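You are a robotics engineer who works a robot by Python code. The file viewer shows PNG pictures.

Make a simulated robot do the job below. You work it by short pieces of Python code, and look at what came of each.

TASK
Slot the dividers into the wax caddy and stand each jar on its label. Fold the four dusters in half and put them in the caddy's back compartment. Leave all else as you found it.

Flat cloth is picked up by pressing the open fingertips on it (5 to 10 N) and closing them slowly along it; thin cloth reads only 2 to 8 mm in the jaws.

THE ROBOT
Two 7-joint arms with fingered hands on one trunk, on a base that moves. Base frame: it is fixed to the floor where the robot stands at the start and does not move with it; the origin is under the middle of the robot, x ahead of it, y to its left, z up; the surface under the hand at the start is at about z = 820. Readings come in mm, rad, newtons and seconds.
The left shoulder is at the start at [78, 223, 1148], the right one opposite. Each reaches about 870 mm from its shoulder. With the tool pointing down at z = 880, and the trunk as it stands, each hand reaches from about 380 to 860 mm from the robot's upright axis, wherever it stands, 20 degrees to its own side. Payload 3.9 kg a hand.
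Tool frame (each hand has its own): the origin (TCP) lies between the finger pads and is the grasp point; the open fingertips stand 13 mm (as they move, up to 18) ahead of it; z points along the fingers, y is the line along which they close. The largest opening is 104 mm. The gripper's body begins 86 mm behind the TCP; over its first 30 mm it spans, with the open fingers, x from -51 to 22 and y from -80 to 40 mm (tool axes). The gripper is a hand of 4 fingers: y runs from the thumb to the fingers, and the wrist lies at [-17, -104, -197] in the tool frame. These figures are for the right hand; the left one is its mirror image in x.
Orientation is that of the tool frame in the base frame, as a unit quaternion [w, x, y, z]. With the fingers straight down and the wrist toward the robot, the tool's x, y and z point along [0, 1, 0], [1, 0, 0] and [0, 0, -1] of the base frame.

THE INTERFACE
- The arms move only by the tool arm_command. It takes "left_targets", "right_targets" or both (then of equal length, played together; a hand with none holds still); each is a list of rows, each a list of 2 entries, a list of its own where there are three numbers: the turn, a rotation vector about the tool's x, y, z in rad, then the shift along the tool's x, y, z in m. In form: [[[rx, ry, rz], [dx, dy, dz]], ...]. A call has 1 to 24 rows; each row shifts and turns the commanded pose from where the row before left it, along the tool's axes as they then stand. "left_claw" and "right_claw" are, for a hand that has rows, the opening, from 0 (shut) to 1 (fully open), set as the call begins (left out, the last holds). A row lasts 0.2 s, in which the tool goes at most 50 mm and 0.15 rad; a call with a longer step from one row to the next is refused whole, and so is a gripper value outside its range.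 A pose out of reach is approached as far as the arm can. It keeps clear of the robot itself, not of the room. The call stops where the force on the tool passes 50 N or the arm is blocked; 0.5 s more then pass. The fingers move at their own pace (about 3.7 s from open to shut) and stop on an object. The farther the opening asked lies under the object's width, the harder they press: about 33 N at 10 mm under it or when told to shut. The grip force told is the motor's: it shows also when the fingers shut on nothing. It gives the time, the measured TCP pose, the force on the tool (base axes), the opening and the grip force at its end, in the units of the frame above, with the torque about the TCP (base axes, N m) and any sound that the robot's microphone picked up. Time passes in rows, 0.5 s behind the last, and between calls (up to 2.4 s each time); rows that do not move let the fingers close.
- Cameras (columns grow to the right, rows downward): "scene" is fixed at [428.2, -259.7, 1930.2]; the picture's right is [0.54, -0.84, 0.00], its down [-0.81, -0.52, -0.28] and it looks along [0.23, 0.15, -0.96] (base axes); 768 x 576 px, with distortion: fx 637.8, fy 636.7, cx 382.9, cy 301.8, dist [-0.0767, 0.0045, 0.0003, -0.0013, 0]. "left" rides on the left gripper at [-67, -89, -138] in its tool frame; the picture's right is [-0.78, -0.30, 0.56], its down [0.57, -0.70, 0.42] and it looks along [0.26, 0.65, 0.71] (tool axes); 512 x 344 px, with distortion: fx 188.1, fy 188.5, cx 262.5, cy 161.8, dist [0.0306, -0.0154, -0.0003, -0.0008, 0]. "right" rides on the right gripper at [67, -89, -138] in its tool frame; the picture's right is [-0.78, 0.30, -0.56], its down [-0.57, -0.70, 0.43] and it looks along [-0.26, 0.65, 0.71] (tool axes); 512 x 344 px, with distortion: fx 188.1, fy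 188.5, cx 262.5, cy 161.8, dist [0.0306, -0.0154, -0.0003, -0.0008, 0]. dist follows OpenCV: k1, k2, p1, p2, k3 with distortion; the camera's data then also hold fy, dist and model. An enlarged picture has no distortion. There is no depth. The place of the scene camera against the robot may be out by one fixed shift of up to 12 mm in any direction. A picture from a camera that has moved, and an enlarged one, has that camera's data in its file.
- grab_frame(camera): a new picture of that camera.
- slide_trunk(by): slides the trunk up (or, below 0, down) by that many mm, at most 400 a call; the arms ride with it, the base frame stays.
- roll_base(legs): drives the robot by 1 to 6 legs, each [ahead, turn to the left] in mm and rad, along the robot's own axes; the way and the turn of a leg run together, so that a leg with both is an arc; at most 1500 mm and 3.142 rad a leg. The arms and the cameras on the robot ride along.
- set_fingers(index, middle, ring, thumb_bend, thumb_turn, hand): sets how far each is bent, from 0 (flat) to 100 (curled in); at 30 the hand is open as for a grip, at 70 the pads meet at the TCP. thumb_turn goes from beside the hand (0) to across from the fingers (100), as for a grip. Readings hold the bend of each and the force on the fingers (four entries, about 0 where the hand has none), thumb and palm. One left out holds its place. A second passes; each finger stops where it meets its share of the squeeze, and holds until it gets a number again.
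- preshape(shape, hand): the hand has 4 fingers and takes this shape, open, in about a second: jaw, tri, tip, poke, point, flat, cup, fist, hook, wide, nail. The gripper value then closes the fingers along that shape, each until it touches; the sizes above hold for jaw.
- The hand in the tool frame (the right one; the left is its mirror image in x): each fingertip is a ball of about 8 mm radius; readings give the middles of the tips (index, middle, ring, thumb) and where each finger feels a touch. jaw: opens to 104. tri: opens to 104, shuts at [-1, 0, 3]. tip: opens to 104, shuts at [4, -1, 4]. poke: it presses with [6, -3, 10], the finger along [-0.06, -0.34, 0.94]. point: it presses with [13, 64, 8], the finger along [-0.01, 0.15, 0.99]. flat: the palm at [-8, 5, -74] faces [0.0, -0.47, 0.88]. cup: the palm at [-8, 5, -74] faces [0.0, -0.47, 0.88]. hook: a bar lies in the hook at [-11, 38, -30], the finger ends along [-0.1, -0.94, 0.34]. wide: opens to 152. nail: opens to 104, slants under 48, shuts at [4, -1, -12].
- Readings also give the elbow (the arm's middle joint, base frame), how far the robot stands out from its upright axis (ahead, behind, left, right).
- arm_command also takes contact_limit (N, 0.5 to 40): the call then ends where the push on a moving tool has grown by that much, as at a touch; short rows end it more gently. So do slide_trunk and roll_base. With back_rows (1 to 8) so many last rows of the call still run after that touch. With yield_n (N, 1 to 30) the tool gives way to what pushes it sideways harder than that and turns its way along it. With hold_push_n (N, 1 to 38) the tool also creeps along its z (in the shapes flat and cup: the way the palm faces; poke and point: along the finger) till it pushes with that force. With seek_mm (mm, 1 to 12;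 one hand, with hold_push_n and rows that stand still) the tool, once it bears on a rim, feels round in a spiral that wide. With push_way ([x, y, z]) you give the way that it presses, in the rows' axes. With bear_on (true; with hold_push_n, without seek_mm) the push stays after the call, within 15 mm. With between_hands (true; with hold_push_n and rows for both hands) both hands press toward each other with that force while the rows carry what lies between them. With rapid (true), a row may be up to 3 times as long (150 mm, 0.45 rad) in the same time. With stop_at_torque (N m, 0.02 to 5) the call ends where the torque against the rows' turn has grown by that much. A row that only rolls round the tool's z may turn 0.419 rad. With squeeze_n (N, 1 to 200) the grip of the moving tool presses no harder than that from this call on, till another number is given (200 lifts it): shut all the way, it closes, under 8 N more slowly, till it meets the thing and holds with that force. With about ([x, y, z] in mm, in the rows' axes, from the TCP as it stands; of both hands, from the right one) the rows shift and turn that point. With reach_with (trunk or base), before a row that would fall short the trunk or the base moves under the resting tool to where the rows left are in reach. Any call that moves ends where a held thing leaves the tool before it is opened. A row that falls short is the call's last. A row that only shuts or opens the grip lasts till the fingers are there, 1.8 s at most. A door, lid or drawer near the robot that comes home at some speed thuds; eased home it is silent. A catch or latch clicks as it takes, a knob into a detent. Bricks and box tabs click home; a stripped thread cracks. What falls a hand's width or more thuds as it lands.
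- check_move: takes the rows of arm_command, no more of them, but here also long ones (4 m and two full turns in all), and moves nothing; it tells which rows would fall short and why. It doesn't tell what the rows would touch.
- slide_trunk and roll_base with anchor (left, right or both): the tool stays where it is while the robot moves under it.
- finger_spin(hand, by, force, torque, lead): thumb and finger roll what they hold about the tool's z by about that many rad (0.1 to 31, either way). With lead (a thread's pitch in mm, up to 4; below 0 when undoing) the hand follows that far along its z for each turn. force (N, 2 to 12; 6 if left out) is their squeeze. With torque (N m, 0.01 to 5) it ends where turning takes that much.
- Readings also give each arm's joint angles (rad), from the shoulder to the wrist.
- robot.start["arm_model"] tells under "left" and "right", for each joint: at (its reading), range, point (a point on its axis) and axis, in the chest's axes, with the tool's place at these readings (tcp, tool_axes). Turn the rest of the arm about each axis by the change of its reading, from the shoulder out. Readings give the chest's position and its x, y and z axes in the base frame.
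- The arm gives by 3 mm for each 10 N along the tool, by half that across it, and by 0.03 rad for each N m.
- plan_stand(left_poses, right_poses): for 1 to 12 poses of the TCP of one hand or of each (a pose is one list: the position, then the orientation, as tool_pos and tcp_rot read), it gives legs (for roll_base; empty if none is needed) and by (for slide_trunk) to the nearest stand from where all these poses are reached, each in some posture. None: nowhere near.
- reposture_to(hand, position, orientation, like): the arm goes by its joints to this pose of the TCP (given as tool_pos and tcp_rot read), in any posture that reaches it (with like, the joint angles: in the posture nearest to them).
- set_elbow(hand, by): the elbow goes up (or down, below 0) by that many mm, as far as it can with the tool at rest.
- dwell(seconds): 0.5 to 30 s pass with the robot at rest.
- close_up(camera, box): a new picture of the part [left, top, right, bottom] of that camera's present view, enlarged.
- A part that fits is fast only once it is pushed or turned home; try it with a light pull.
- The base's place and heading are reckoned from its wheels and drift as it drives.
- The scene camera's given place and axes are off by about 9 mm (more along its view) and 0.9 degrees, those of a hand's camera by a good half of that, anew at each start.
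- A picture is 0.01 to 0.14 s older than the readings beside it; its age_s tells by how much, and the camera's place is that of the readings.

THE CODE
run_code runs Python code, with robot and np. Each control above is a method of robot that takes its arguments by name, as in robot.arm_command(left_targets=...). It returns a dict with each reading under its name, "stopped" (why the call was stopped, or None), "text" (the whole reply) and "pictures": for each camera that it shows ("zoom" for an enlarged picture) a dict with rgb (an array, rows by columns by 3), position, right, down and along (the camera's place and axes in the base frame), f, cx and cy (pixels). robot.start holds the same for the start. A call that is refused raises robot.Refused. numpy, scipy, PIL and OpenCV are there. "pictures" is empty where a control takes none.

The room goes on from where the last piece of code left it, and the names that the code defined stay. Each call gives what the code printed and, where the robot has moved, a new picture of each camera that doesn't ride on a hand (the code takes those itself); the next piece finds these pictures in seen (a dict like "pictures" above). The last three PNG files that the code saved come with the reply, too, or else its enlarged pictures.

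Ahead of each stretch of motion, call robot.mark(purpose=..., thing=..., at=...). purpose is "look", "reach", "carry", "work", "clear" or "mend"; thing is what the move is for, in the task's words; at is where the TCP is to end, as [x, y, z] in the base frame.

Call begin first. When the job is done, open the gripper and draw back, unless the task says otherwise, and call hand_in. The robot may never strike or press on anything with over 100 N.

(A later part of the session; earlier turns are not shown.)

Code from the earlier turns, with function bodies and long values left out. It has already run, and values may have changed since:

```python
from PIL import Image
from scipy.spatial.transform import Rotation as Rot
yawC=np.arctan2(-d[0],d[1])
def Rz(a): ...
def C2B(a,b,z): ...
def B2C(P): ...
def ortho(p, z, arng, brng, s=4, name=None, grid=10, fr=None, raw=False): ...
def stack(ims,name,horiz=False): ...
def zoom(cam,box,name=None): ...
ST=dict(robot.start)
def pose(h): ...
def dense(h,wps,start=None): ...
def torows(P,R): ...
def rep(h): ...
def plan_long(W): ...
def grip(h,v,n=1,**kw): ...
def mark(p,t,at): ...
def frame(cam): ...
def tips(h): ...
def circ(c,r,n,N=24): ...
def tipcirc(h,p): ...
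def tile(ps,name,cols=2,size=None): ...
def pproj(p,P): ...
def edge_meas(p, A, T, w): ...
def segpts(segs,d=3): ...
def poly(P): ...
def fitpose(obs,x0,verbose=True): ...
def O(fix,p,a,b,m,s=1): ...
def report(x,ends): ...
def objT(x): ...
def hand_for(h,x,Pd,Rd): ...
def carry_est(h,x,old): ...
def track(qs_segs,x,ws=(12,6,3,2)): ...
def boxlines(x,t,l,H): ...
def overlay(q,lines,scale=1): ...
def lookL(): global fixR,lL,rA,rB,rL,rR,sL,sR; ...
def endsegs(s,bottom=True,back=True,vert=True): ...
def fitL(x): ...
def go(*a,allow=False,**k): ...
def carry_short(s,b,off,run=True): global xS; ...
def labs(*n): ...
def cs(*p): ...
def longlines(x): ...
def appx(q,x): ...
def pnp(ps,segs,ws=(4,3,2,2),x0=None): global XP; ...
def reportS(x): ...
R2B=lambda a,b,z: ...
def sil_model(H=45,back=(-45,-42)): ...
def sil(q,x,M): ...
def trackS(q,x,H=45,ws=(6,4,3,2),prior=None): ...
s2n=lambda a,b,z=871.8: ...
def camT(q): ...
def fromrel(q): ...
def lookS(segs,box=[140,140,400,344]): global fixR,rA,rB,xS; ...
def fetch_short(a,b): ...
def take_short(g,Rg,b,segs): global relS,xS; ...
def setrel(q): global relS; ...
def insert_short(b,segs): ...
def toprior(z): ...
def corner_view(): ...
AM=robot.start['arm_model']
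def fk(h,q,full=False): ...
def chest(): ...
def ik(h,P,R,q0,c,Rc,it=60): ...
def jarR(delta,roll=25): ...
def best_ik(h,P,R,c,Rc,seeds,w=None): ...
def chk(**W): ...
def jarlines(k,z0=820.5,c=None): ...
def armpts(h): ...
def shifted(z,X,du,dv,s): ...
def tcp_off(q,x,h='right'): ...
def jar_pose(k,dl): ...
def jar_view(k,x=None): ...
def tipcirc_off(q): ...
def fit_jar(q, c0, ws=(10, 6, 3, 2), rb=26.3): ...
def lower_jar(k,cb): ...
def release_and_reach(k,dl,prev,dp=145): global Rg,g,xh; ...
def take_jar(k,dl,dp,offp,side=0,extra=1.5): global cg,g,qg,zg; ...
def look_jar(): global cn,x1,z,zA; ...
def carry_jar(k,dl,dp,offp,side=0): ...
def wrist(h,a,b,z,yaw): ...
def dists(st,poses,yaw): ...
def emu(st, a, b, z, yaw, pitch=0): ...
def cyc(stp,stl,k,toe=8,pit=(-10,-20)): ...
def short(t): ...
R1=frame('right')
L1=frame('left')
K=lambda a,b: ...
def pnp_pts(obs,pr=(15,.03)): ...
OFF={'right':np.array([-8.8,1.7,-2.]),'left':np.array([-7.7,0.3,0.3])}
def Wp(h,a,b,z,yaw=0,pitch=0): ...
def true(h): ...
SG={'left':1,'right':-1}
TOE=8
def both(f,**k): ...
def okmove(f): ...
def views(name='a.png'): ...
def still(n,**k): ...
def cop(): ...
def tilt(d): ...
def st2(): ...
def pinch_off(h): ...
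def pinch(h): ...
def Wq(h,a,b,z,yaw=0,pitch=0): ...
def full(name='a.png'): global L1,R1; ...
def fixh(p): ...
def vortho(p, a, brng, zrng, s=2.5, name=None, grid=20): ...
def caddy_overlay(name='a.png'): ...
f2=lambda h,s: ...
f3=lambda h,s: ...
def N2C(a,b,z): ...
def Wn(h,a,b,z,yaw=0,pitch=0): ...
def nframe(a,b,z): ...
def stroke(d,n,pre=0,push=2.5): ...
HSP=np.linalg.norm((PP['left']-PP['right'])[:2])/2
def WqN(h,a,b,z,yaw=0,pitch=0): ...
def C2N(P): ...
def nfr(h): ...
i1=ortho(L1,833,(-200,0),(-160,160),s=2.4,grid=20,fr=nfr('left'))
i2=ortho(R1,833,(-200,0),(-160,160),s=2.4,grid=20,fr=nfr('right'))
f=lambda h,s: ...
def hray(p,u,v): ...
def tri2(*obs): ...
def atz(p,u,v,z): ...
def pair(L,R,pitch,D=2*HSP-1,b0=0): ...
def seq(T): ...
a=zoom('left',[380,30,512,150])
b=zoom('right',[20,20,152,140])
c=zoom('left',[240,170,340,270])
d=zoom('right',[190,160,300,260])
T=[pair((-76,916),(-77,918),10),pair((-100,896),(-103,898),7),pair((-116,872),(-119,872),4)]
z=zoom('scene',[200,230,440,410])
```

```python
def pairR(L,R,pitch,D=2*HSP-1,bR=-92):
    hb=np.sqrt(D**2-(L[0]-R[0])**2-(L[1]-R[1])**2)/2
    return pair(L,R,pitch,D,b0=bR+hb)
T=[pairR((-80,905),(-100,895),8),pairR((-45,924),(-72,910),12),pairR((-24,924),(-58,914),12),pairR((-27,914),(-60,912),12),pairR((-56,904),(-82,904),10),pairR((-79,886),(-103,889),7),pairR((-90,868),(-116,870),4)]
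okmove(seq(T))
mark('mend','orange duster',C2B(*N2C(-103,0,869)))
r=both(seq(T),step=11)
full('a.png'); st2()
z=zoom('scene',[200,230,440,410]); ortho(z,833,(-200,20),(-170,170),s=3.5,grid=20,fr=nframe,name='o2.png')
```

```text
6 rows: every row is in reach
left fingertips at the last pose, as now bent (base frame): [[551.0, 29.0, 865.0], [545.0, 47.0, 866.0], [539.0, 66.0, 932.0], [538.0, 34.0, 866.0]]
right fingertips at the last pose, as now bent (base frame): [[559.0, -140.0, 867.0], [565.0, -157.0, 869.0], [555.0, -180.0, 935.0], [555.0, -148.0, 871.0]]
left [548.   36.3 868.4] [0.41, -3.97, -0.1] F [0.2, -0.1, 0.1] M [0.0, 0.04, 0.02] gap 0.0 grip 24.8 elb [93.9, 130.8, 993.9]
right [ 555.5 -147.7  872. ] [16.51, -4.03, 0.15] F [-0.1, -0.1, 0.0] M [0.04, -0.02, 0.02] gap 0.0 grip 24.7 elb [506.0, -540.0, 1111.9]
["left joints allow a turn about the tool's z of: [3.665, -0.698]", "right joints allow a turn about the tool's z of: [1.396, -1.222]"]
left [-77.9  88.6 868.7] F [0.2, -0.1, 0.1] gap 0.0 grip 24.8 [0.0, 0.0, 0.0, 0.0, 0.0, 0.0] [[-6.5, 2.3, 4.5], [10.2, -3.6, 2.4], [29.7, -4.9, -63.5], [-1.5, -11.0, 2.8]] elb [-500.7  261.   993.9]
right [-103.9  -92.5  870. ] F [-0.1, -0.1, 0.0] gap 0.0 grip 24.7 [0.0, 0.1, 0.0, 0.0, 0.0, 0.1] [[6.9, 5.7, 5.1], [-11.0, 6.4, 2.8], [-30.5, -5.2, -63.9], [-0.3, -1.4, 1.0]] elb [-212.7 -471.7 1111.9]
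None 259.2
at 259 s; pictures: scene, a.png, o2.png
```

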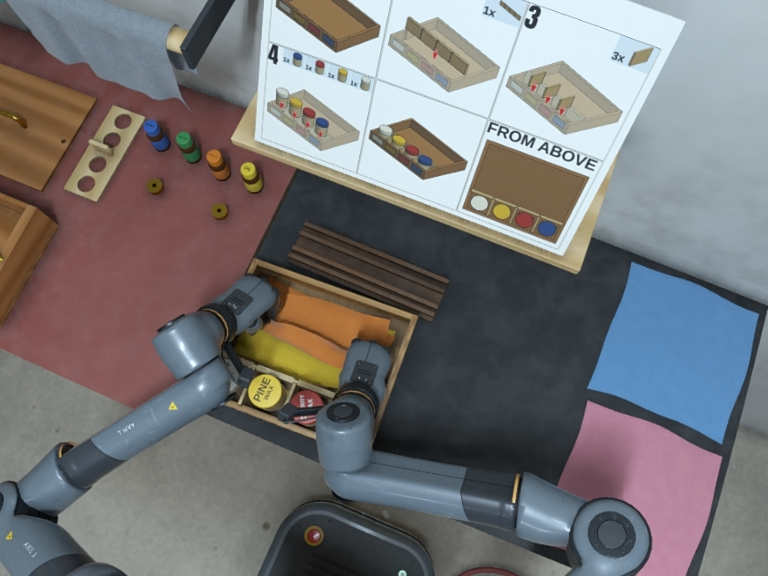

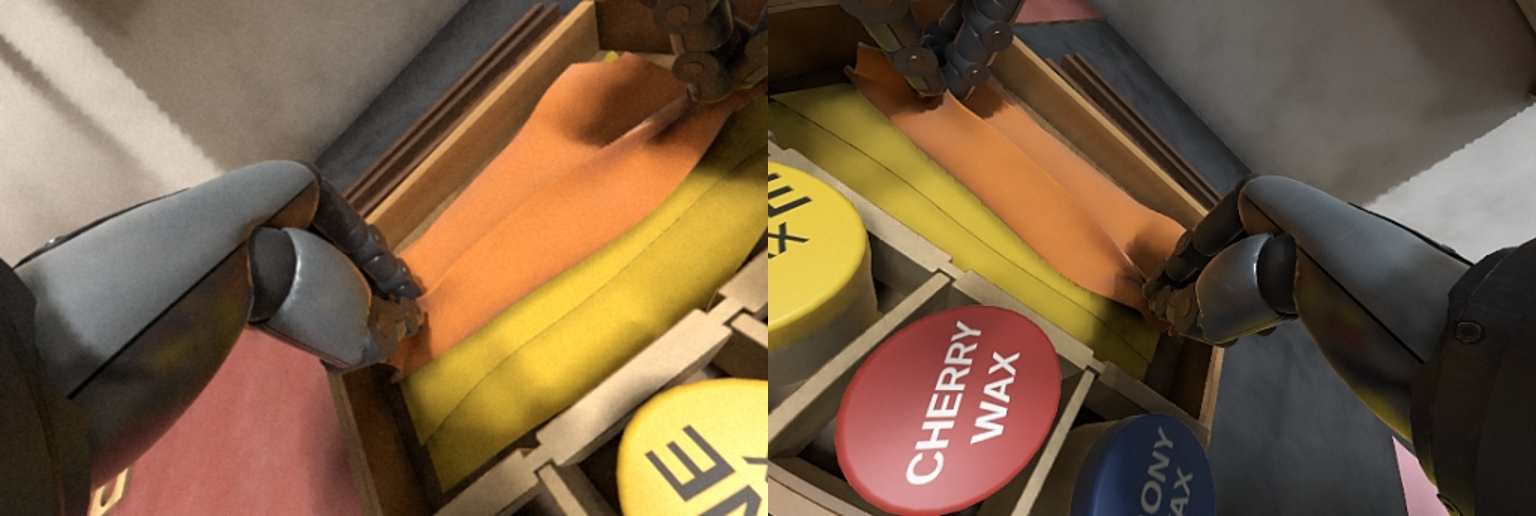

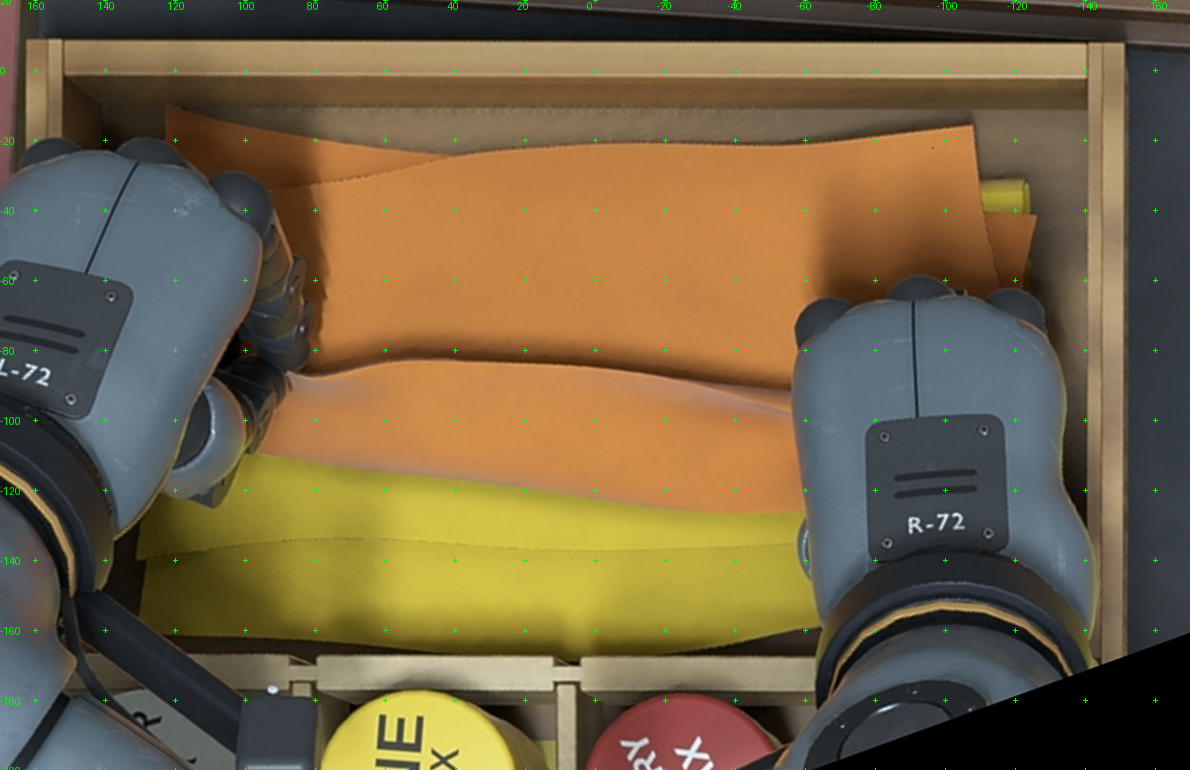

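```python
T=[pairR((-110,866),(-120,867),3)]
mark('carry','orange duster',C2B(*N2C(-115,0,866)))
r=both(seq(T),step=8)
mark('clear','orange duster',C2B(*N2C(-120,0,915)))
P0={h:C2N(true(h)) for h in SG}; print(P0)
r=still(3,left_claw=.17,right_claw=.17)
f=lambda h,s:[Wn(h,P0[h][0]-7,P0[h][1],880,-s*TOE,0),Wn(h,P0[h][0]-10,P0[h][1],915,-s*TOE,0)]
r=both(f,step=14)
full('a.png'); st2()
z=zoom('scene',[200,230,440,410]); ortho(z,833,(-200,20),(-170,170),s=3.5,grid=20,fr=nframe,name='o2.png')
```

```text
left [530.  33. 866.] [2.59, -3.0, 0.01] F [0.6, 0.2, 0.2] M [-0.04, 0.1, -0.02] gap 0.0 grip 24.9 elb [79.9, 127.9, 993.0]
right [ 553.  -149.5  868.5] [18.4, -3.0, -0.24] F [0.0, -0.1, 0.1] M [0.05, 0.01, 0.04] gap 0.0 grip 25.2 elb [506.0, -543.0, 1112.1]
["left joints allow a turn about the tool's z of: [3.84, -0.698]", "right joints allow a turn about the tool's z of: [1.571, -1.222]"]
{'left': array([-103.3,   89. ,  866.3]), 'right': array([-121.5,  -92.7,  866.5])}
left [-96.1  88.8 866.4] F [0.4, -0.1, 0.1] gap 17.7 grip 0.1 [0.0, 0.1, 0.0, 0.0, 0.1, 0.1] [[-8.0, 17.5, 4.0], [11.2, 15.8, 4.7], [30.4, -7.2, -53.9], [0.0, -17.8, 2.9]]
right [-106.8  -93.7  866.5] F [-0.2, -0.2, 0.0] gap 17.7 grip 0.0 [0.0, 0.0, 0.0, 0.0, 0.1, 0.0] [[8.1, 16.2, 4.6], [-10.7, 16.3, 3.8], [-29.5, -6.8, -54.0], [0.4, -17.7, 2.0]]
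[] None 261.6
left [519.7  31.  914.7] [4.46, -0.41, 0.07] F [0.2, 0.2, 0.0] M [-0.03, 0.04, -0.01] gap 17.7 grip 0.0 elb [92.2, 139.0, 1008.9]
right [ 542.8 -151.8  917.1] [20.78, -0.12, 0.22] F [-0.2, -0.4, -0.4] M [0.08, -0.05, 0.02] gap 17.7 grip 0.1 elb [508.9, -550.9, 1136.9]
["left joints allow a turn about the tool's z of: [3.84, -0.698]", "right joints allow a turn about the tool's z of: [1.222, -4.189]"]
left [-106.7   88.4  915. ] F [0.2, 0.2, 0.0] gap 17.7 grip 0.0 [0.1, 0.0, 0.0, 0.0, 0.0, 0.0] [[-8.0, 17.5, 4.0], [11.2, 15.8, 4.7], [30.4, -7.2, -53.9], [0.0, -17.8, 2.9]] elb [-500.9  269.4 1008.9]
right [-117.1  -94.3  915.1] F [-0.2, -0.4, -0.4] gap 17.7 grip 0.1 [0.0, 0.0, 0.0, 0.1, 0.0, 0.1] [[8.1, 16.2, 4.6], [-11.1, 16.2, 3.8], [-29.5, -6.8, -54.0], [0.4, -17.7, 2.0]] elb [-211.8 -482.9 1136.9]
None 263.2
at 263 s; pictures: scene, a.png, o2.png
```

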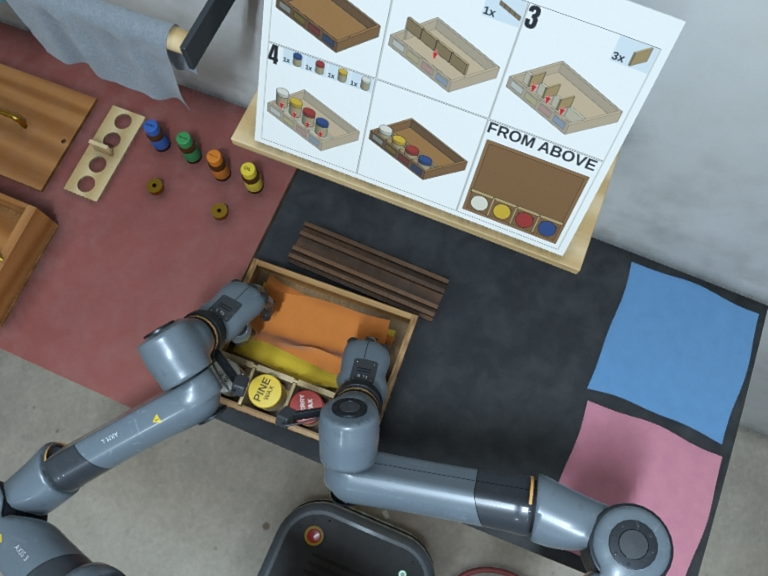

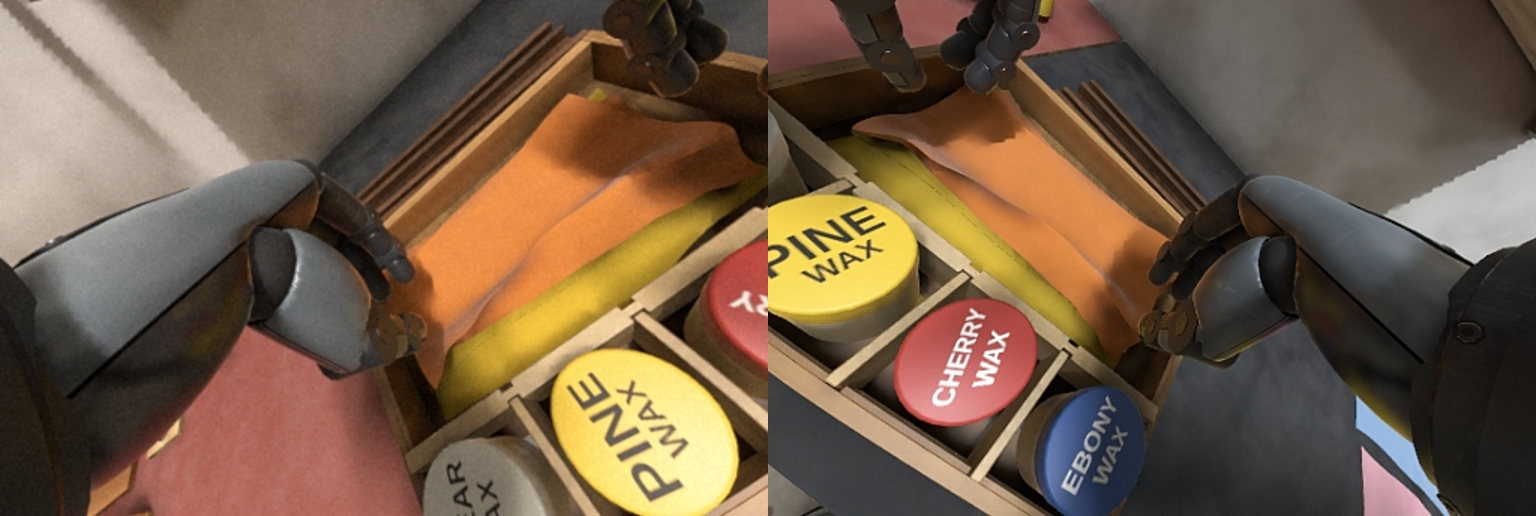

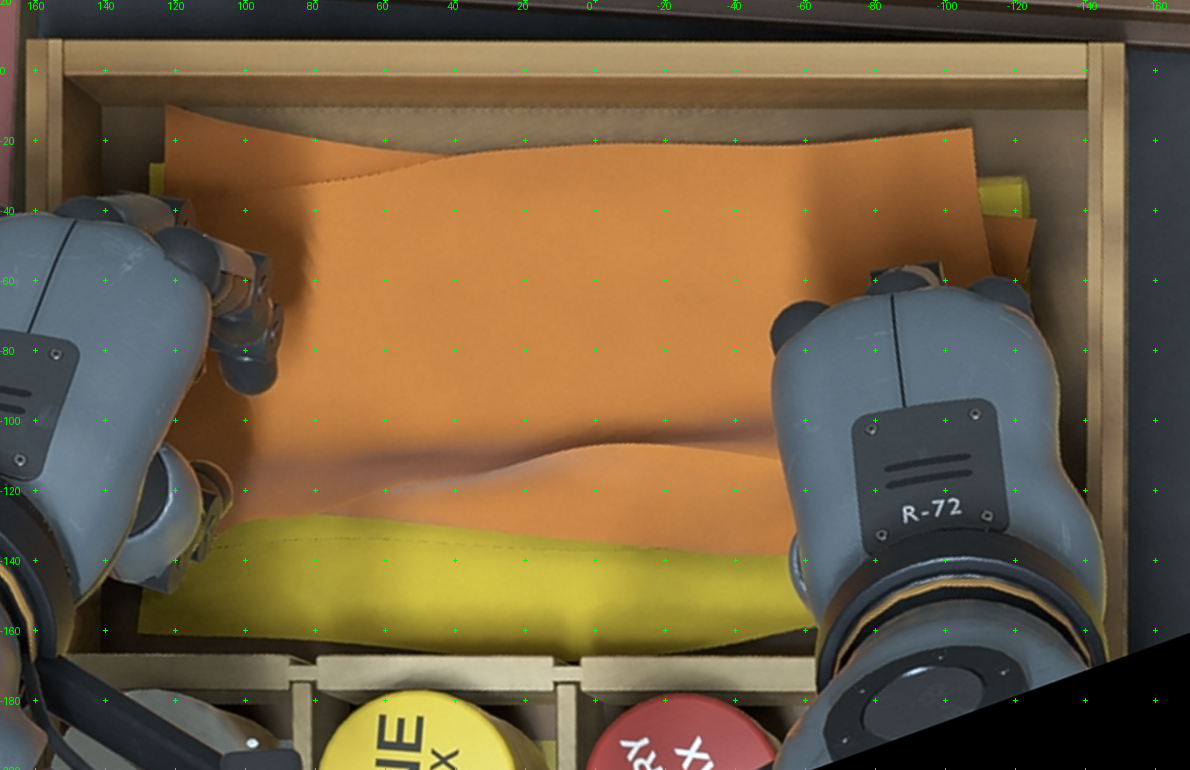

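```python
a=zoom('left',[260,40,512,280],'z1.png');b=zoom('right',[40,40,280,260],'z2.png')
for zz in (840,850,860): print(zz,'crest mid scene',np.round(atz(seen['scene'],311,346,zz)),'L',atz(L1,560/1.5,221/1.5,zz),atz(L1,630/1.5,175/1.5,zz),atz(L1,725/1.5,125/1.5,zz),atz(L1,480/1.5,305/1.5,zz),'R',atz(R1,(1065-768)/1.5,237/1.5,zz),atz(R1,(985-768)/1.5,187/1.5,zz),atz(R1,(853-768)/1.5,130/1.5,zz))
print(tri2((L1,437/1.5,388/1.5),(R1,(853-768)/1.5,130/1.5)))
i1=ortho(L1,850,(-200,0),(-160,160),s=2.4,grid=20,fr=nfr('left'))
i2=ortho(R1,850,(-200,0),(-160,160),s=2.4,grid=20,fr=nfr('right'))
stack([i1,i2],'o1.png',True)
```

```text
Traceback (most recent call last):
  File "code119", line 2, in <module>
    for zz in (840,850,860): print(zz,'crest mid scene',np.round(atz(seen['scene'],311,346,zz)),'L',atz(L1,560/1.5,221/1.5,zz),atz(L1,630/1.5,175/1.5,zz),atz(L1,725/1.5,125/1.5,zz),atz(L1,480/1.5,305/1.5,zz),'R',atz(R1,(1065-768)/1.5,237/1.5,zz),atz(R1,(985-768)/1.5,187/1.5,zz),atz(R1,(853-768)/1.5,130/1.5,zz))
                                                                 ~~~^^^^^^^^^^^^^^^^^^^^^^^^^^
  File "code113", line 12, in atz
    o,d=hray(p,u,v);return np.round(o+d*(z-o[2])/d[2],1)
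        ~~~~^^^^^^^
  File "code113", line 2, in hray
    o,d=ray(corrected(p),u,v); off=OFF[p['cam']] if p['cam'] in OFF else np.zeros(3)
            ~~~~~~~~~^^^
  File "code7", line 22, in corrected
    c=CORR[p['cam']] if c is None else c
           ~^^^^^^^
KeyError: 'cam'
at 263 s; pictures: z1.png, z2.png
```

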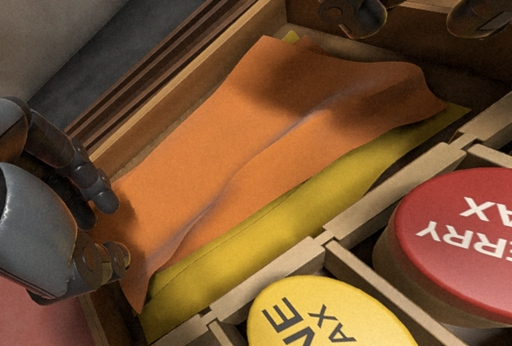

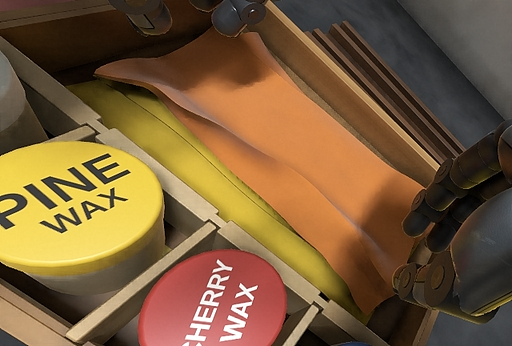

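```python
for zz in (840,850,860): print(zz,'L',atz(L1,560/1.5,221/1.5,zz),atz(L1,630/1.5,175/1.5,zz),atz(L1,725/1.5,125/1.5,zz),atz(L1,480/1.5,305/1.5,zz),'R',atz(R1,(1065-768)/1.5,237/1.5,zz),atz(R1,(985-768)/1.5,187/1.5,zz),atz(R1,(853-768)/1.5,130/1.5,zz))
print(tri2((L1,437/1.5,388/1.5),(R1,(853-768)/1.5,130/1.5)))
i1=ortho(L1,850,(-200,0),(-160,160),s=2.4,grid=20,fr=nfr('left'))
i2=ortho(R1,850,(-200,0),(-160,160),s=2.4,grid=20,fr=nfr('right'))
stack([i1,i2],'o1.png',True)
```

```text
840 L [-102.6  -26.2  840. ] [-108.5  -77.6  840. ] [-122.2 -130.8  840. ] [-114.9   58.   840. ] R [-98.4 -18.6 840. ] [-110.7   50.1  840. ] [-141.1  123.9  840. ]
850 L [-107.6  -23.2  850. ] [-113.1  -72.2  850. ] [-126.2 -122.9  850. ] [-119.3   56.9  850. ] R [-104.7  -19.6  850. ] [-116.4   46.   850. ] [-145.3  116.4  850. ]
860 L [-112.5  -20.3  860. ] [-117.8  -66.8  860. ] [-130.2 -114.9  860. ] [-123.6   55.9  860. ] R [-110.9  -20.6  860. ] [-122.1   41.8  860. ] [-149.6  108.8  860. ]
(array([-146.3,  115.4,  851.4]), [0.4, 0.4])
at 263 s; pictures: o1.png
```

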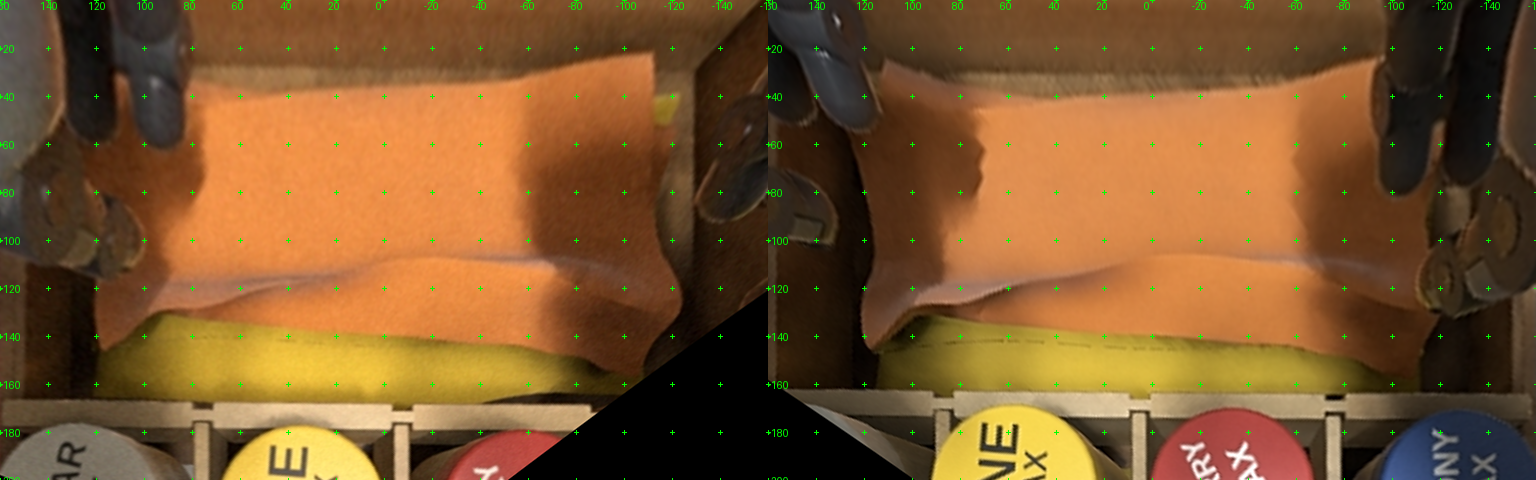

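```python
mark('work','orange duster',C2B(*N2C(-117,-45,849)))
Lw=[Wn('left',-110,88,945,-TOE,0),Wn('left',-112,88,965,-TOE,0)]
Rw=[Wn('right',-82,-58,885,TOE,0),Wn('right',-76,-45,850,TOE,0)]
r=go(left=Lw,right=Rw,check=True)
r=go(left=Lw,right=Rw,step=16)
r=go(right=[Wn('right',-117,-45,849,TOE,0)],step=8,contact_limit=3)
full('a.png'); st2()
z=zoom('scene',[200,230,440,410]); ortho(z,833,(-200,20),(-170,170),s=3.5,grid=20,fr=nframe,name='o2.png')
```

```text
4 rows: every row is in reach
left fingertips at the last pose, as now bent (base frame): [[539.0, 24.0, 961.0], [536.0, 43.0, 961.0], [512.0, 60.0, 1019.0], [503.0, 29.0, 962.0]]
right fingertips at the last pose, as now bent (base frame): [[599.0, -80.0, 848.0], [606.0, -98.0, 848.0], [591.0, -124.0, 906.0], [570.0, -100.0, 849.0]]
left [522.2  30.  964.4] [4.62, 0.0, 0.0] F [0.5, 0.2, 0.2] M [-0.02, 0.08, -0.02] gap 17.7 grip 0.0 elb [112.1, 148.1, 1023.0]
right [586.5 -92.6 851.3] [20.94, 0.16, 0.03] F [-0.4, -0.6, -0.1] M [0.09, -0.06, 0.03] gap 17.7 grip 0.0 elb [500.2, -492.1, 1106.1]
["left joints allow a turn about the tool's z of: [3.84, -1.92]", "right joints allow a turn about the tool's z of: [1.047, -2.269]"]
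right [ 547.5 -102.5  851.4] [20.36, -0.03, 0.16] F [-0.1, 0.0, -0.2] M [0.02, -0.02, 0.01] gap 17.7 grip 0.1 elb [499.8, -497.8, 1105.0]
["right joints allow a turn about the tool's z of: [1.047, -1.222]"]
left [-104.5   86.9  964.3] F [0.2, 0.0, 0.1] gap 17.7 grip 0.1 [0.0, 0.0, 0.0, 0.0, 0.0, 0.1] [[-8.0, 17.5, 4.0], [11.2, 15.8, 4.7], [30.4, -7.2, -53.9], [0.0, -17.8, 2.9]] elb [-479.7  274.9 1023. ]
right [-103.9  -46.5  849.4] F [-0.1, 0.0, -0.2] gap 17.7 grip 0.1 [0.0, 0.0, 0.0, 0.0, 0.0, 0.0] [[8.1, 16.2, 4.6], [-11.1, 16.2, 3.8], [-29.5, -6.8, -54.0], [0.4, -17.7, 2.0]] elb [-211.4 -429.  1105. ]
None 267.3
at 267 s; pictures: scene, a.png, o2.png
```

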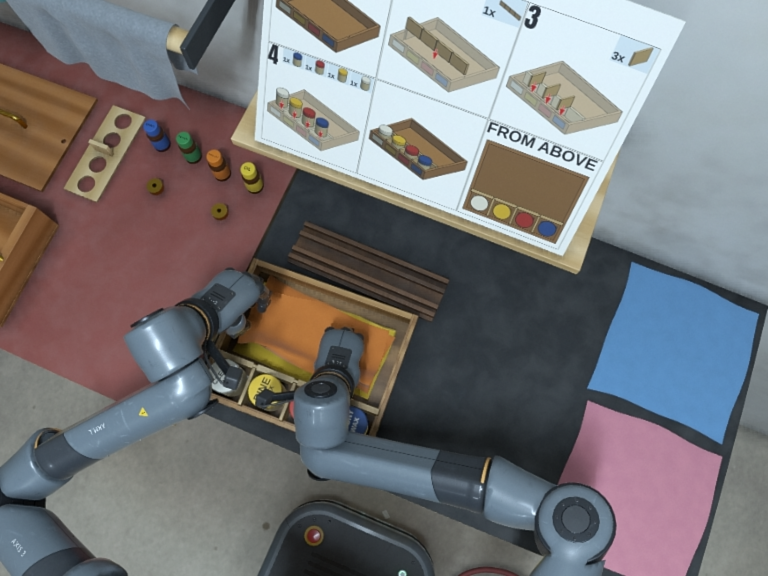

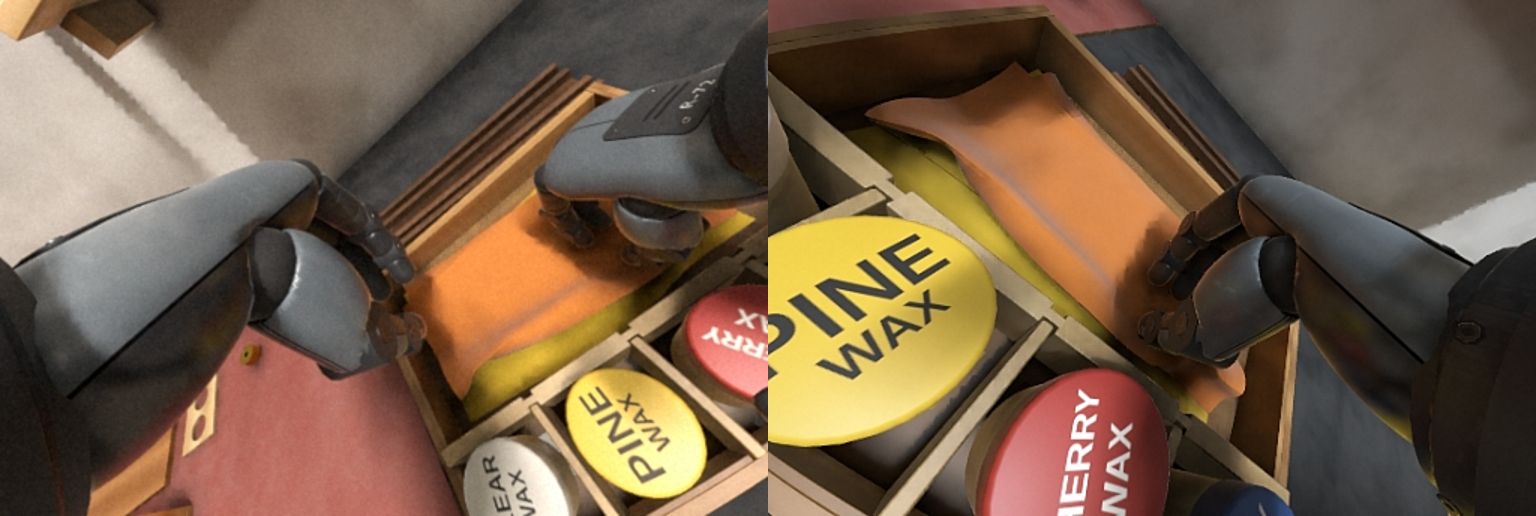

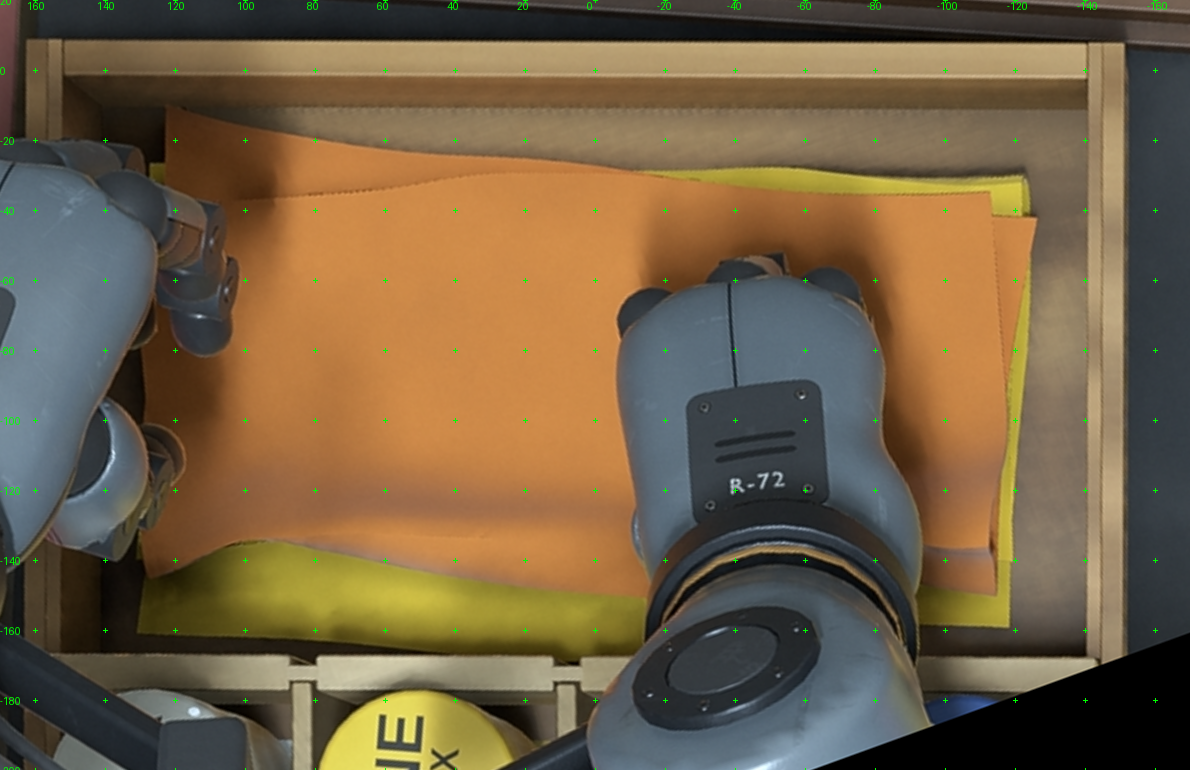

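```python
z=zoom('scene',[520,370,768,576]); ortho(z,821.5,(-280,40),(-750,-430),s=3,grid=20,name='o2.png')
print({k:ST[k] for k in ST if 'joint' in k or 'trunk' in k or 'chest' in k or 'robot' in k})
```

```text
{'left_joint angles': [0.016, 1.134, 0.058, 2.409, 0.92, -1.424, 0.648], 'right_joint angles': [1.391, 0.346, -1.566, 1.799, 0.677, -1.365, 1.731], 'trunk travel left (down, up)': [-596.0, 344.0], 'robot x, y, heading': [93.2, -349.8, 0.171], 'chest position': [93.4, -347.7, 1143.3], 'chest axes': [[0.9854, 0.1702, 0.0], [-0.1702, 0.9854, -0.0003], [0.0, 0.0003, 1.0]], "right joints allow a turn about the tool's z of": [1.047, -1.222], "left joints allow a turn about the tool's z of": [3.84, -1.92]}
at 267 s; pictures: o2.png
```

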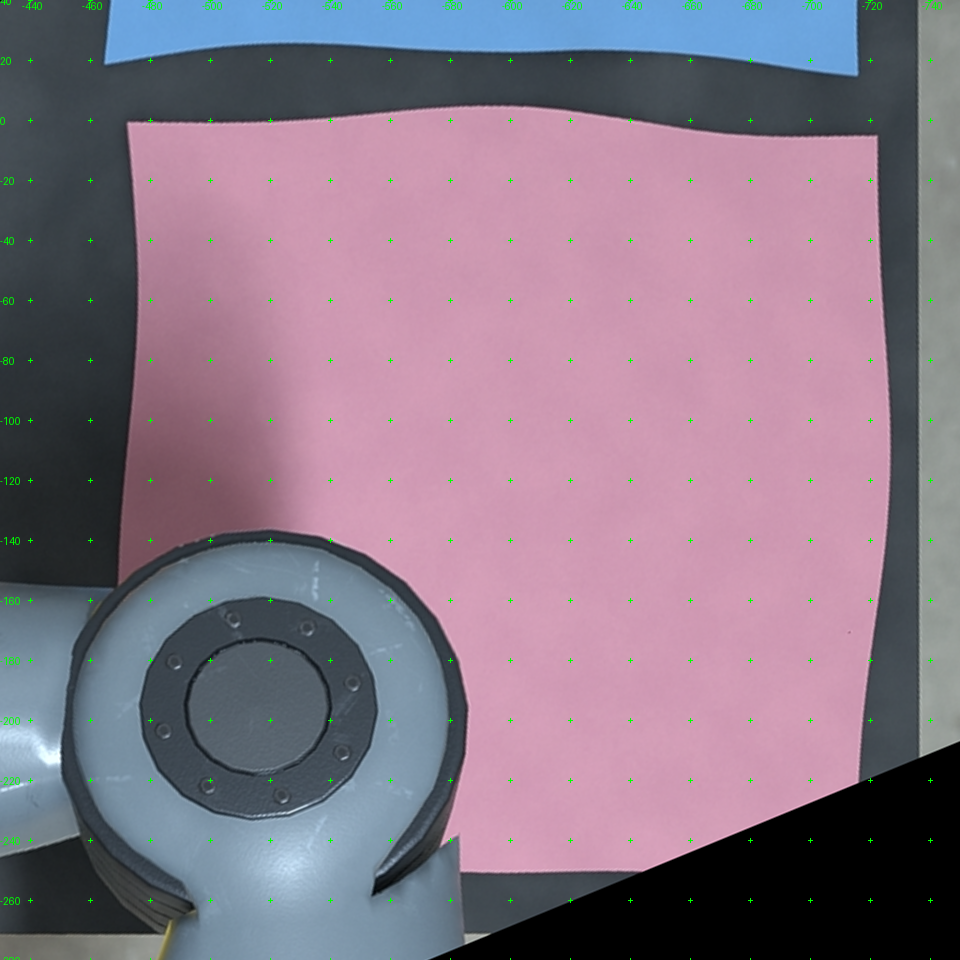

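```python
GP={'left':(-115,-505),'right':(-119,-689)}
Lw=[Wn('left',-112,88,970,-TOE,0),Wp('left',-108,0,965,-TOE,0),Wp('left',-112,-330,925,-TOE,0)]
Rw=[Wn('right',-114,-55,905,TOE,0),Wp('right',-108,-184,945,TOE,0),Wp('right',-116,-514,925,TOE,0)]
r=go(left=Lw+[Wp('left',*GP['left'],839,-TOE,1)],right=Rw+[Wp('right',*GP['right'],839,TOE,1)],check=True)
mark('reach','pink duster',C2B(-117,-597,839))
r=go(left=Lw,right=Rw,step=36,lc=0.62,rc=0.62)
st2()
print(np.round([B2C(p) for p in armpts('left')[0]]))
z=zoom('scene',[200,230,440,410]); ortho(z,833,(-260,20),(-170,170),s=3,grid=20,fr=nframe,name='o2.png')
```

```text
21 rows: every row is in reach
left fingertips at the last pose, as now bent (base frame): [[634.0, -561.0, 835.0], [632.0, -542.0, 835.0], [607.0, -524.0, 892.0], [598.0, -555.0, 835.0]]
right fingertips at the last pose, as now bent (base frame): [[656.0, -725.0, 840.0], [662.0, -743.0, 840.0], [645.0, -769.0, 898.0], [627.0, -744.0, 840.0]]
left [ 588.7 -380.9  924.5] [2.27, 0.17, -0.16] F [0.5, -0.1, 0.3] M [0.02, 0.08, 0.01] gap 63.5 grip 0.0 elb [383.9, -55.1, 1004.1]
right [ 615.8 -564.1  928.1] [18.14, -0.07, -0.09] F [0.1, -0.2, -0.1] M [0.04, 0.01, 0.03] gap 64.8 grip 0.1 elb [254.9, -840.1, 1162.8]
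["left joints allow a turn about the tool's z of: [4.189, -1.222]", "right joints allow a turn about the tool's z of: [0.698, -3.84]"]
left [-111.1 -329.3  924.8] F [0.5, -0.1, 0.3] gap 63.5 grip 0.0 [0.1, 0.1, 0.0, 0.1, 0.1, 0.1] [[-9.7, 39.9, 4.1], [10.5, 40.0, 4.1], [30.4, -7.2, -53.9], [0.2, -41.3, 2.8]] elb [-247.8   27.1 1004.1]
right [-117.6 -513.   926.1] F [0.1, -0.2, -0.1] gap 64.8 grip 0.1 [0.0, 0.0, 0.0, 0.0, 0.1, 0.0] [[10.1, 39.7, 3.2], [-10.7, 39.8, 4.0], [-29.5, -6.8, -54.0], [0.1, -41.0, 3.1]] elb [-512.6 -723.1 1162.8]
None 271.4
[[-515.  -56. 1143.]
 [-497.   11. 1152.]
 [-425.   25. 1107.]
 [-248.   28. 1004.]
 [-232.  -82. 1021.]
 [-204. -298. 1121.]
 [-171. -303. 1077.]]
at 271 s; pictures: scene, o2.png
```

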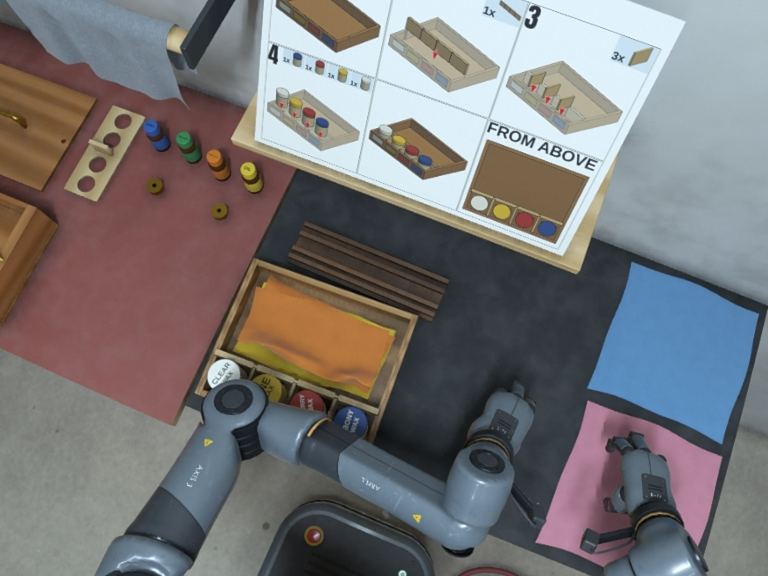

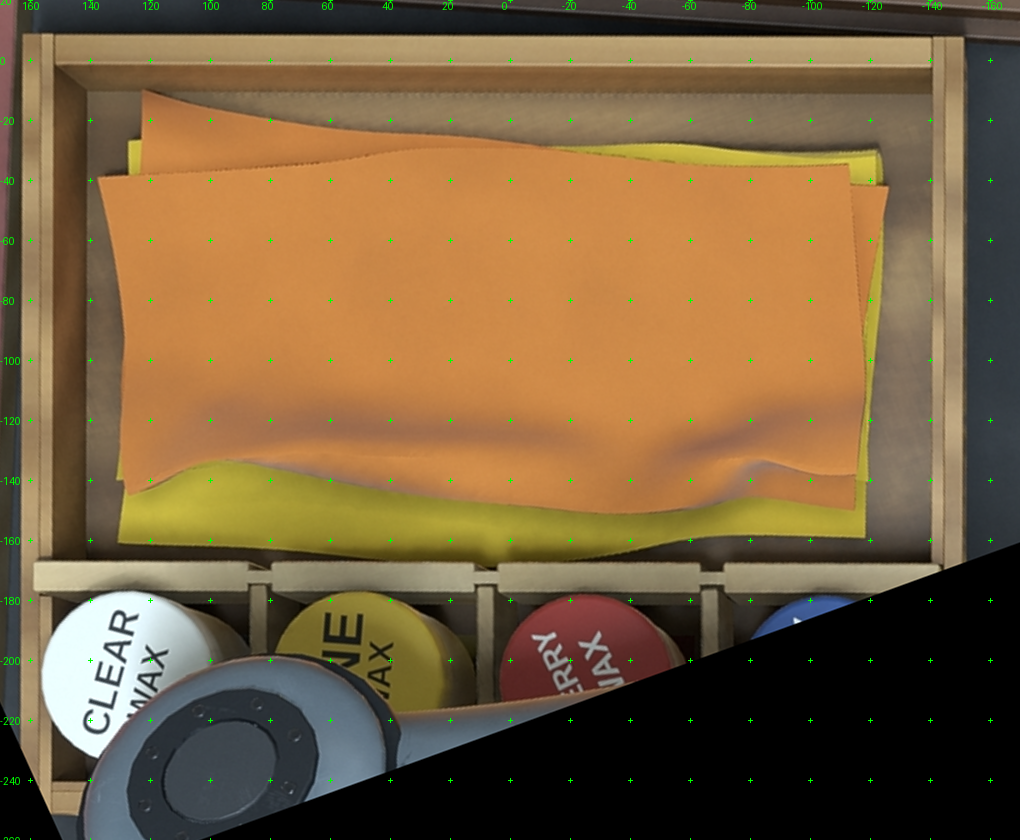

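```python
def track(h,q,Wl,n=30):
    c,Rc=chest();q=np.array(q,float);out=[]
    p0,r0=fk(h,q)[:2];P0,R0=c+Rc@p0,Rc@r0
    for (P1,R1_) in Wl:
        rv=Rot.from_matrix(R1_@R0.T).as_rotvec()
        for t in np.linspace(0,1,n)[1:]:
            Pt=Rc.T@(P0+(P1-P0)*t-c);Rt=Rc.T@Rot.from_rotvec(rv*t).as_matrix()@R0
            for it in range(3):
                p,r,pts,ax=fk(h,q,True)
                J=np.vstack([np.cross(ax,p-pts).T/1000,ax.T]);e=np.r_[(Pt-p)/1000,Rot.from_matrix(Rt@r.T).as_rotvec()]
                q=q+np.linalg.pinv(J)@e
        p,r,pts,ax=fk(h,q,True);out.append((q.copy(),np.array([B2C(c+Rc@x) for x in pts]),ax@Rc.T@Rz(yawC)));P0,R0=P1,R1_
    return out
print(ST['left_joint angles'],[j['range'] for j in robot.start['arm_model']['left']['joints']] if 'joints' in robot.start['arm_model']['left'] else robot.start['arm_model']['left'])
for q,pts,ax in track('left',ST['left_joint angles'],[Wp('left',-113,-420,890,-TOE,0),Wp('left',*GP['left'],833,-TOE,1)]):
    print(np.round(q,2),np.round(pts[3]),np.round(pts[4]),np.round(ax[3],2))
```

```text
[0.991, 0.304, -1.112, 1.957, 0.424, -1.77, 1.37] {'at': [0.39043, -0.11414, -0.34435, 2.21727, -0.27611, -2.00154, 0.29601], 'range': [[-1.15192, 2.96706], [-0.40143, 2.56563], [-2.56563, 2.56563], [0.03491, 2.51327], [-2.86234, 2.86234], [-2.00713, 2.00713], [-3.00197, 3.00197]], 'point': [[69.8, 153.7, 0.1], [77.7, 222.7, 1.5], [107.9, 211.1, -78.9], [202.8, 170.8, -255.7], [274.2, 130.4, -177.8], [391.1, 127.0, 31.5], [424.2, 127.4, -12.4]], 'axis': [[0.0, -0.9554, -0.2954], [0.9247, -0.1124, 0.3637], [-0.3485, 0.1343, 0.9276], [-0.4564, -0.8888, -0.0428], [-0.4436, 0.2689, -0.8549], [-0.2288, -0.9563, -0.1821], [-0.6022, -0.008, 0.7983]], 'slides': [False, False, False, False, False, False, False], 'tcp': [495.7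, 112.0, -165.1], 'tool_axes': [[-0.0044, 1.0, 0.0067], [1.0, 0.0044, 0.0005], [0.0004, 0.0067, -1.0]]}
[ 1.1  0.1 -1.2  1.6  0.4 -1.7  1.4] [-250.  -50. 1012.] [-234. -162. 1014.] [-0.5 -0.1 -0.8]
[ 1.2 -0.2 -1.3  1.2  0.4 -1.5  1.5] [-279. -131. 1022.] [-255. -239. 1001.] [-0.5  0.1 -0.9]
at 271 s; pictures: none, as the robot has not moved
```

```python
def swivel(h,q,dirn,steps=200):
    c,Rc=chest();q=np.array(q,float);Pt,Rt=fk(h,q)[:2];rg=np.array(AM[h]['range']);res=[];nprev=None
    for i in range(steps):
        p,r,pts,ax=fk(h,q,True);J=np.vstack([np.cross(ax,p-pts).T/1000,ax.T]);nv=np.linalg.svd(J)[2][-1]
        if nprev is None: nv=nv*np.sign(nv[1])*dirn
        elif nv@nprev<0: nv=-nv
        nprev=nv;e=np.r_[(Pt-p)/1000,Rot.from_matrix(Rt@r.T).as_rotvec()];q=q+0.02*nv+np.linalg.pinv(J)@e
        if (q<rg[:,0]).any() or (q>rg[:,1]).any(): break
        res.append((q.copy(),B2C(c+Rc@pts[3])))
    return res
q=track('left',ST['left_joint angles'],[Wp('left',*GP['left'],833,-TOE,1)])[0][0]
for q_,e in swivel('left',q,-1)[::4][:14]: print(np.round(q_,2),np.round(e))
```

```text
[ 1.1 -0.2 -1.3  1.2  0.4 -1.5  1.5] [-279. -131. 1021.]
[ 1.1 -0.3 -1.3  1.1  0.3 -1.5  1.5] [-285. -132. 1014.]
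[ 1.1 -0.3 -1.3  1.1  0.3 -1.5  1.4] [-291. -134. 1007.]
[ 1.  -0.3 -1.2  1.1  0.2 -1.5  1.4] [-298. -137. 1000.]
[ 1.  -0.3 -1.2  1.1  0.2 -1.5  1.4] [-305. -139.  994.]
[ 1.  -0.3 -1.2  1.1  0.1 -1.5  1.3] [-312. -142.  989.]
[ 0.9 -0.4 -1.1  1.1  0.1 -1.5  1.3] [-319. -145.  984.]
[ 0.9 -0.4 -1.1  1.1  0.  -1.5  1.3] [-326. -149.  980.]
at 271 s; pictures: none, as the robot has not moved
```

```python
f=lambda h,s:[Wp(h,GP[h][0],GP[h][1]+40,885,-s*TOE,0.5),Wp(h,GP[h][0],GP[h][1],848,-s*TOE,1.0),Wp(h,*GP[h],838,-s*TOE,1.0)]
r=both(f,step=28)
mark('work','pink duster',C2B(-117,-597,833))
r=still(6,hold_push_n=7); cop(); st2()
print([np.degrees(pose(h)[1][2,1]).round(2) for h in SG])
full('a.png')
z=zoom('scene',[520,370,768,576]); ortho(z,821.5,(-280,40),(-750,-430),s=3,grid=20,name='o2.png')
i1=ortho(L1,821.5,(-280,20),(-760,-440),s=2.4,grid=20,fr=lambda a,b,z:C2B(*(np.array([a,b,z])-OFF['left'])))
i2=ortho(R1,821.5,(-280,20),(-760,-440),s=2.4,grid=20,fr=lambda a,b,z:C2B(*(np.array([a,b,z])-OFF['right'])))
stack([i1,i2],'o1.png',True)
```

```text
left [ 615.7 -555.2  837.6] [2.11, -1.3, 0.14] F [0.3, 0.1, 0.1] M [-0.02, 0.05, 0.0] gap 63.5 grip 0.1 elb [412.2, -210.1, 1092.0]
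right [ 644.8 -738.1  841.1] [18.23, -0.99, 0.01] F [-0.4, -0.5, 0.1] M [0.07, -0.05, 0.03] gap 64.8 grip 0.0 elb [207.1, -845.0, 1109.0]
["left joints allow a turn about the tool's z of: [1.92, -0.175]", "right joints allow a turn about the tool's z of: [0.524, -3.142]"]
left [-115.1 -505.5  833.4] F [1.5, -0.5, 7.1] gap 63.9 grip 0.0 [0.0, 0.0, 0.1, 0.1, 0.0, 0.1] [[-9.7, 39.9, 4.1], [10.5, 40.0, 4.1], [30.4, -7.2, -53.9], [0.2, -41.3, 2.8]]
right [-119.3 -689.1  833.6] F [0.1, -1.1, 5.8] gap 64.5 grip 0.1 [0.0, 0.0, 0.1, 0.1, 0.0, 0.1] [[10.1, 39.7, 3.2], [-10.7, 39.8, 4.0], [-29.5, -6.8, -54.0], [-1.1, -41.2, 3.0]]
[] None 275.6
left F tool [-0.6  1.6 -7.1] M [361.2 -25.9 -50.6] centre of pressure y -53.8 x -2.7
right F tool [-1.1 -0.2 -5.8] M [183.6  50.6 -49.5] centre of pressure y -31.3 x 11.0
left [-115.1 -505.5  833.4] F [1.5, -0.5, 7.1] gap 63.9 grip 0.0 [0.0, 0.0, 0.1, 0.1, 0.0, 0.1] [[-9.7, 39.9, 4.1], [10.5, 40.0, 4.1], [30.4, -7.2, -53.9], [0.2, -41.3, 2.8]] elb [-248.4 -131.  1089. ]
right [-119.3 -689.1  833.6] F [0.1, -1.1, 5.8] gap 64.5 grip 0.1 [0.0, 0.0, 0.1, 0.1, 0.0, 0.1] [[10.1, 39.7, 3.2], [-10.7, 39.8, 4.0], [-29.5, -6.8, -54.0], [-1.1, -41.2, 3.0]] elb [-557.4 -719.1 1107. ]
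None 275.6
[np.float64(0.97), np.float64(0.73)]
at 276 s; pictures: scene, a.png, o2.png, o1.png
```

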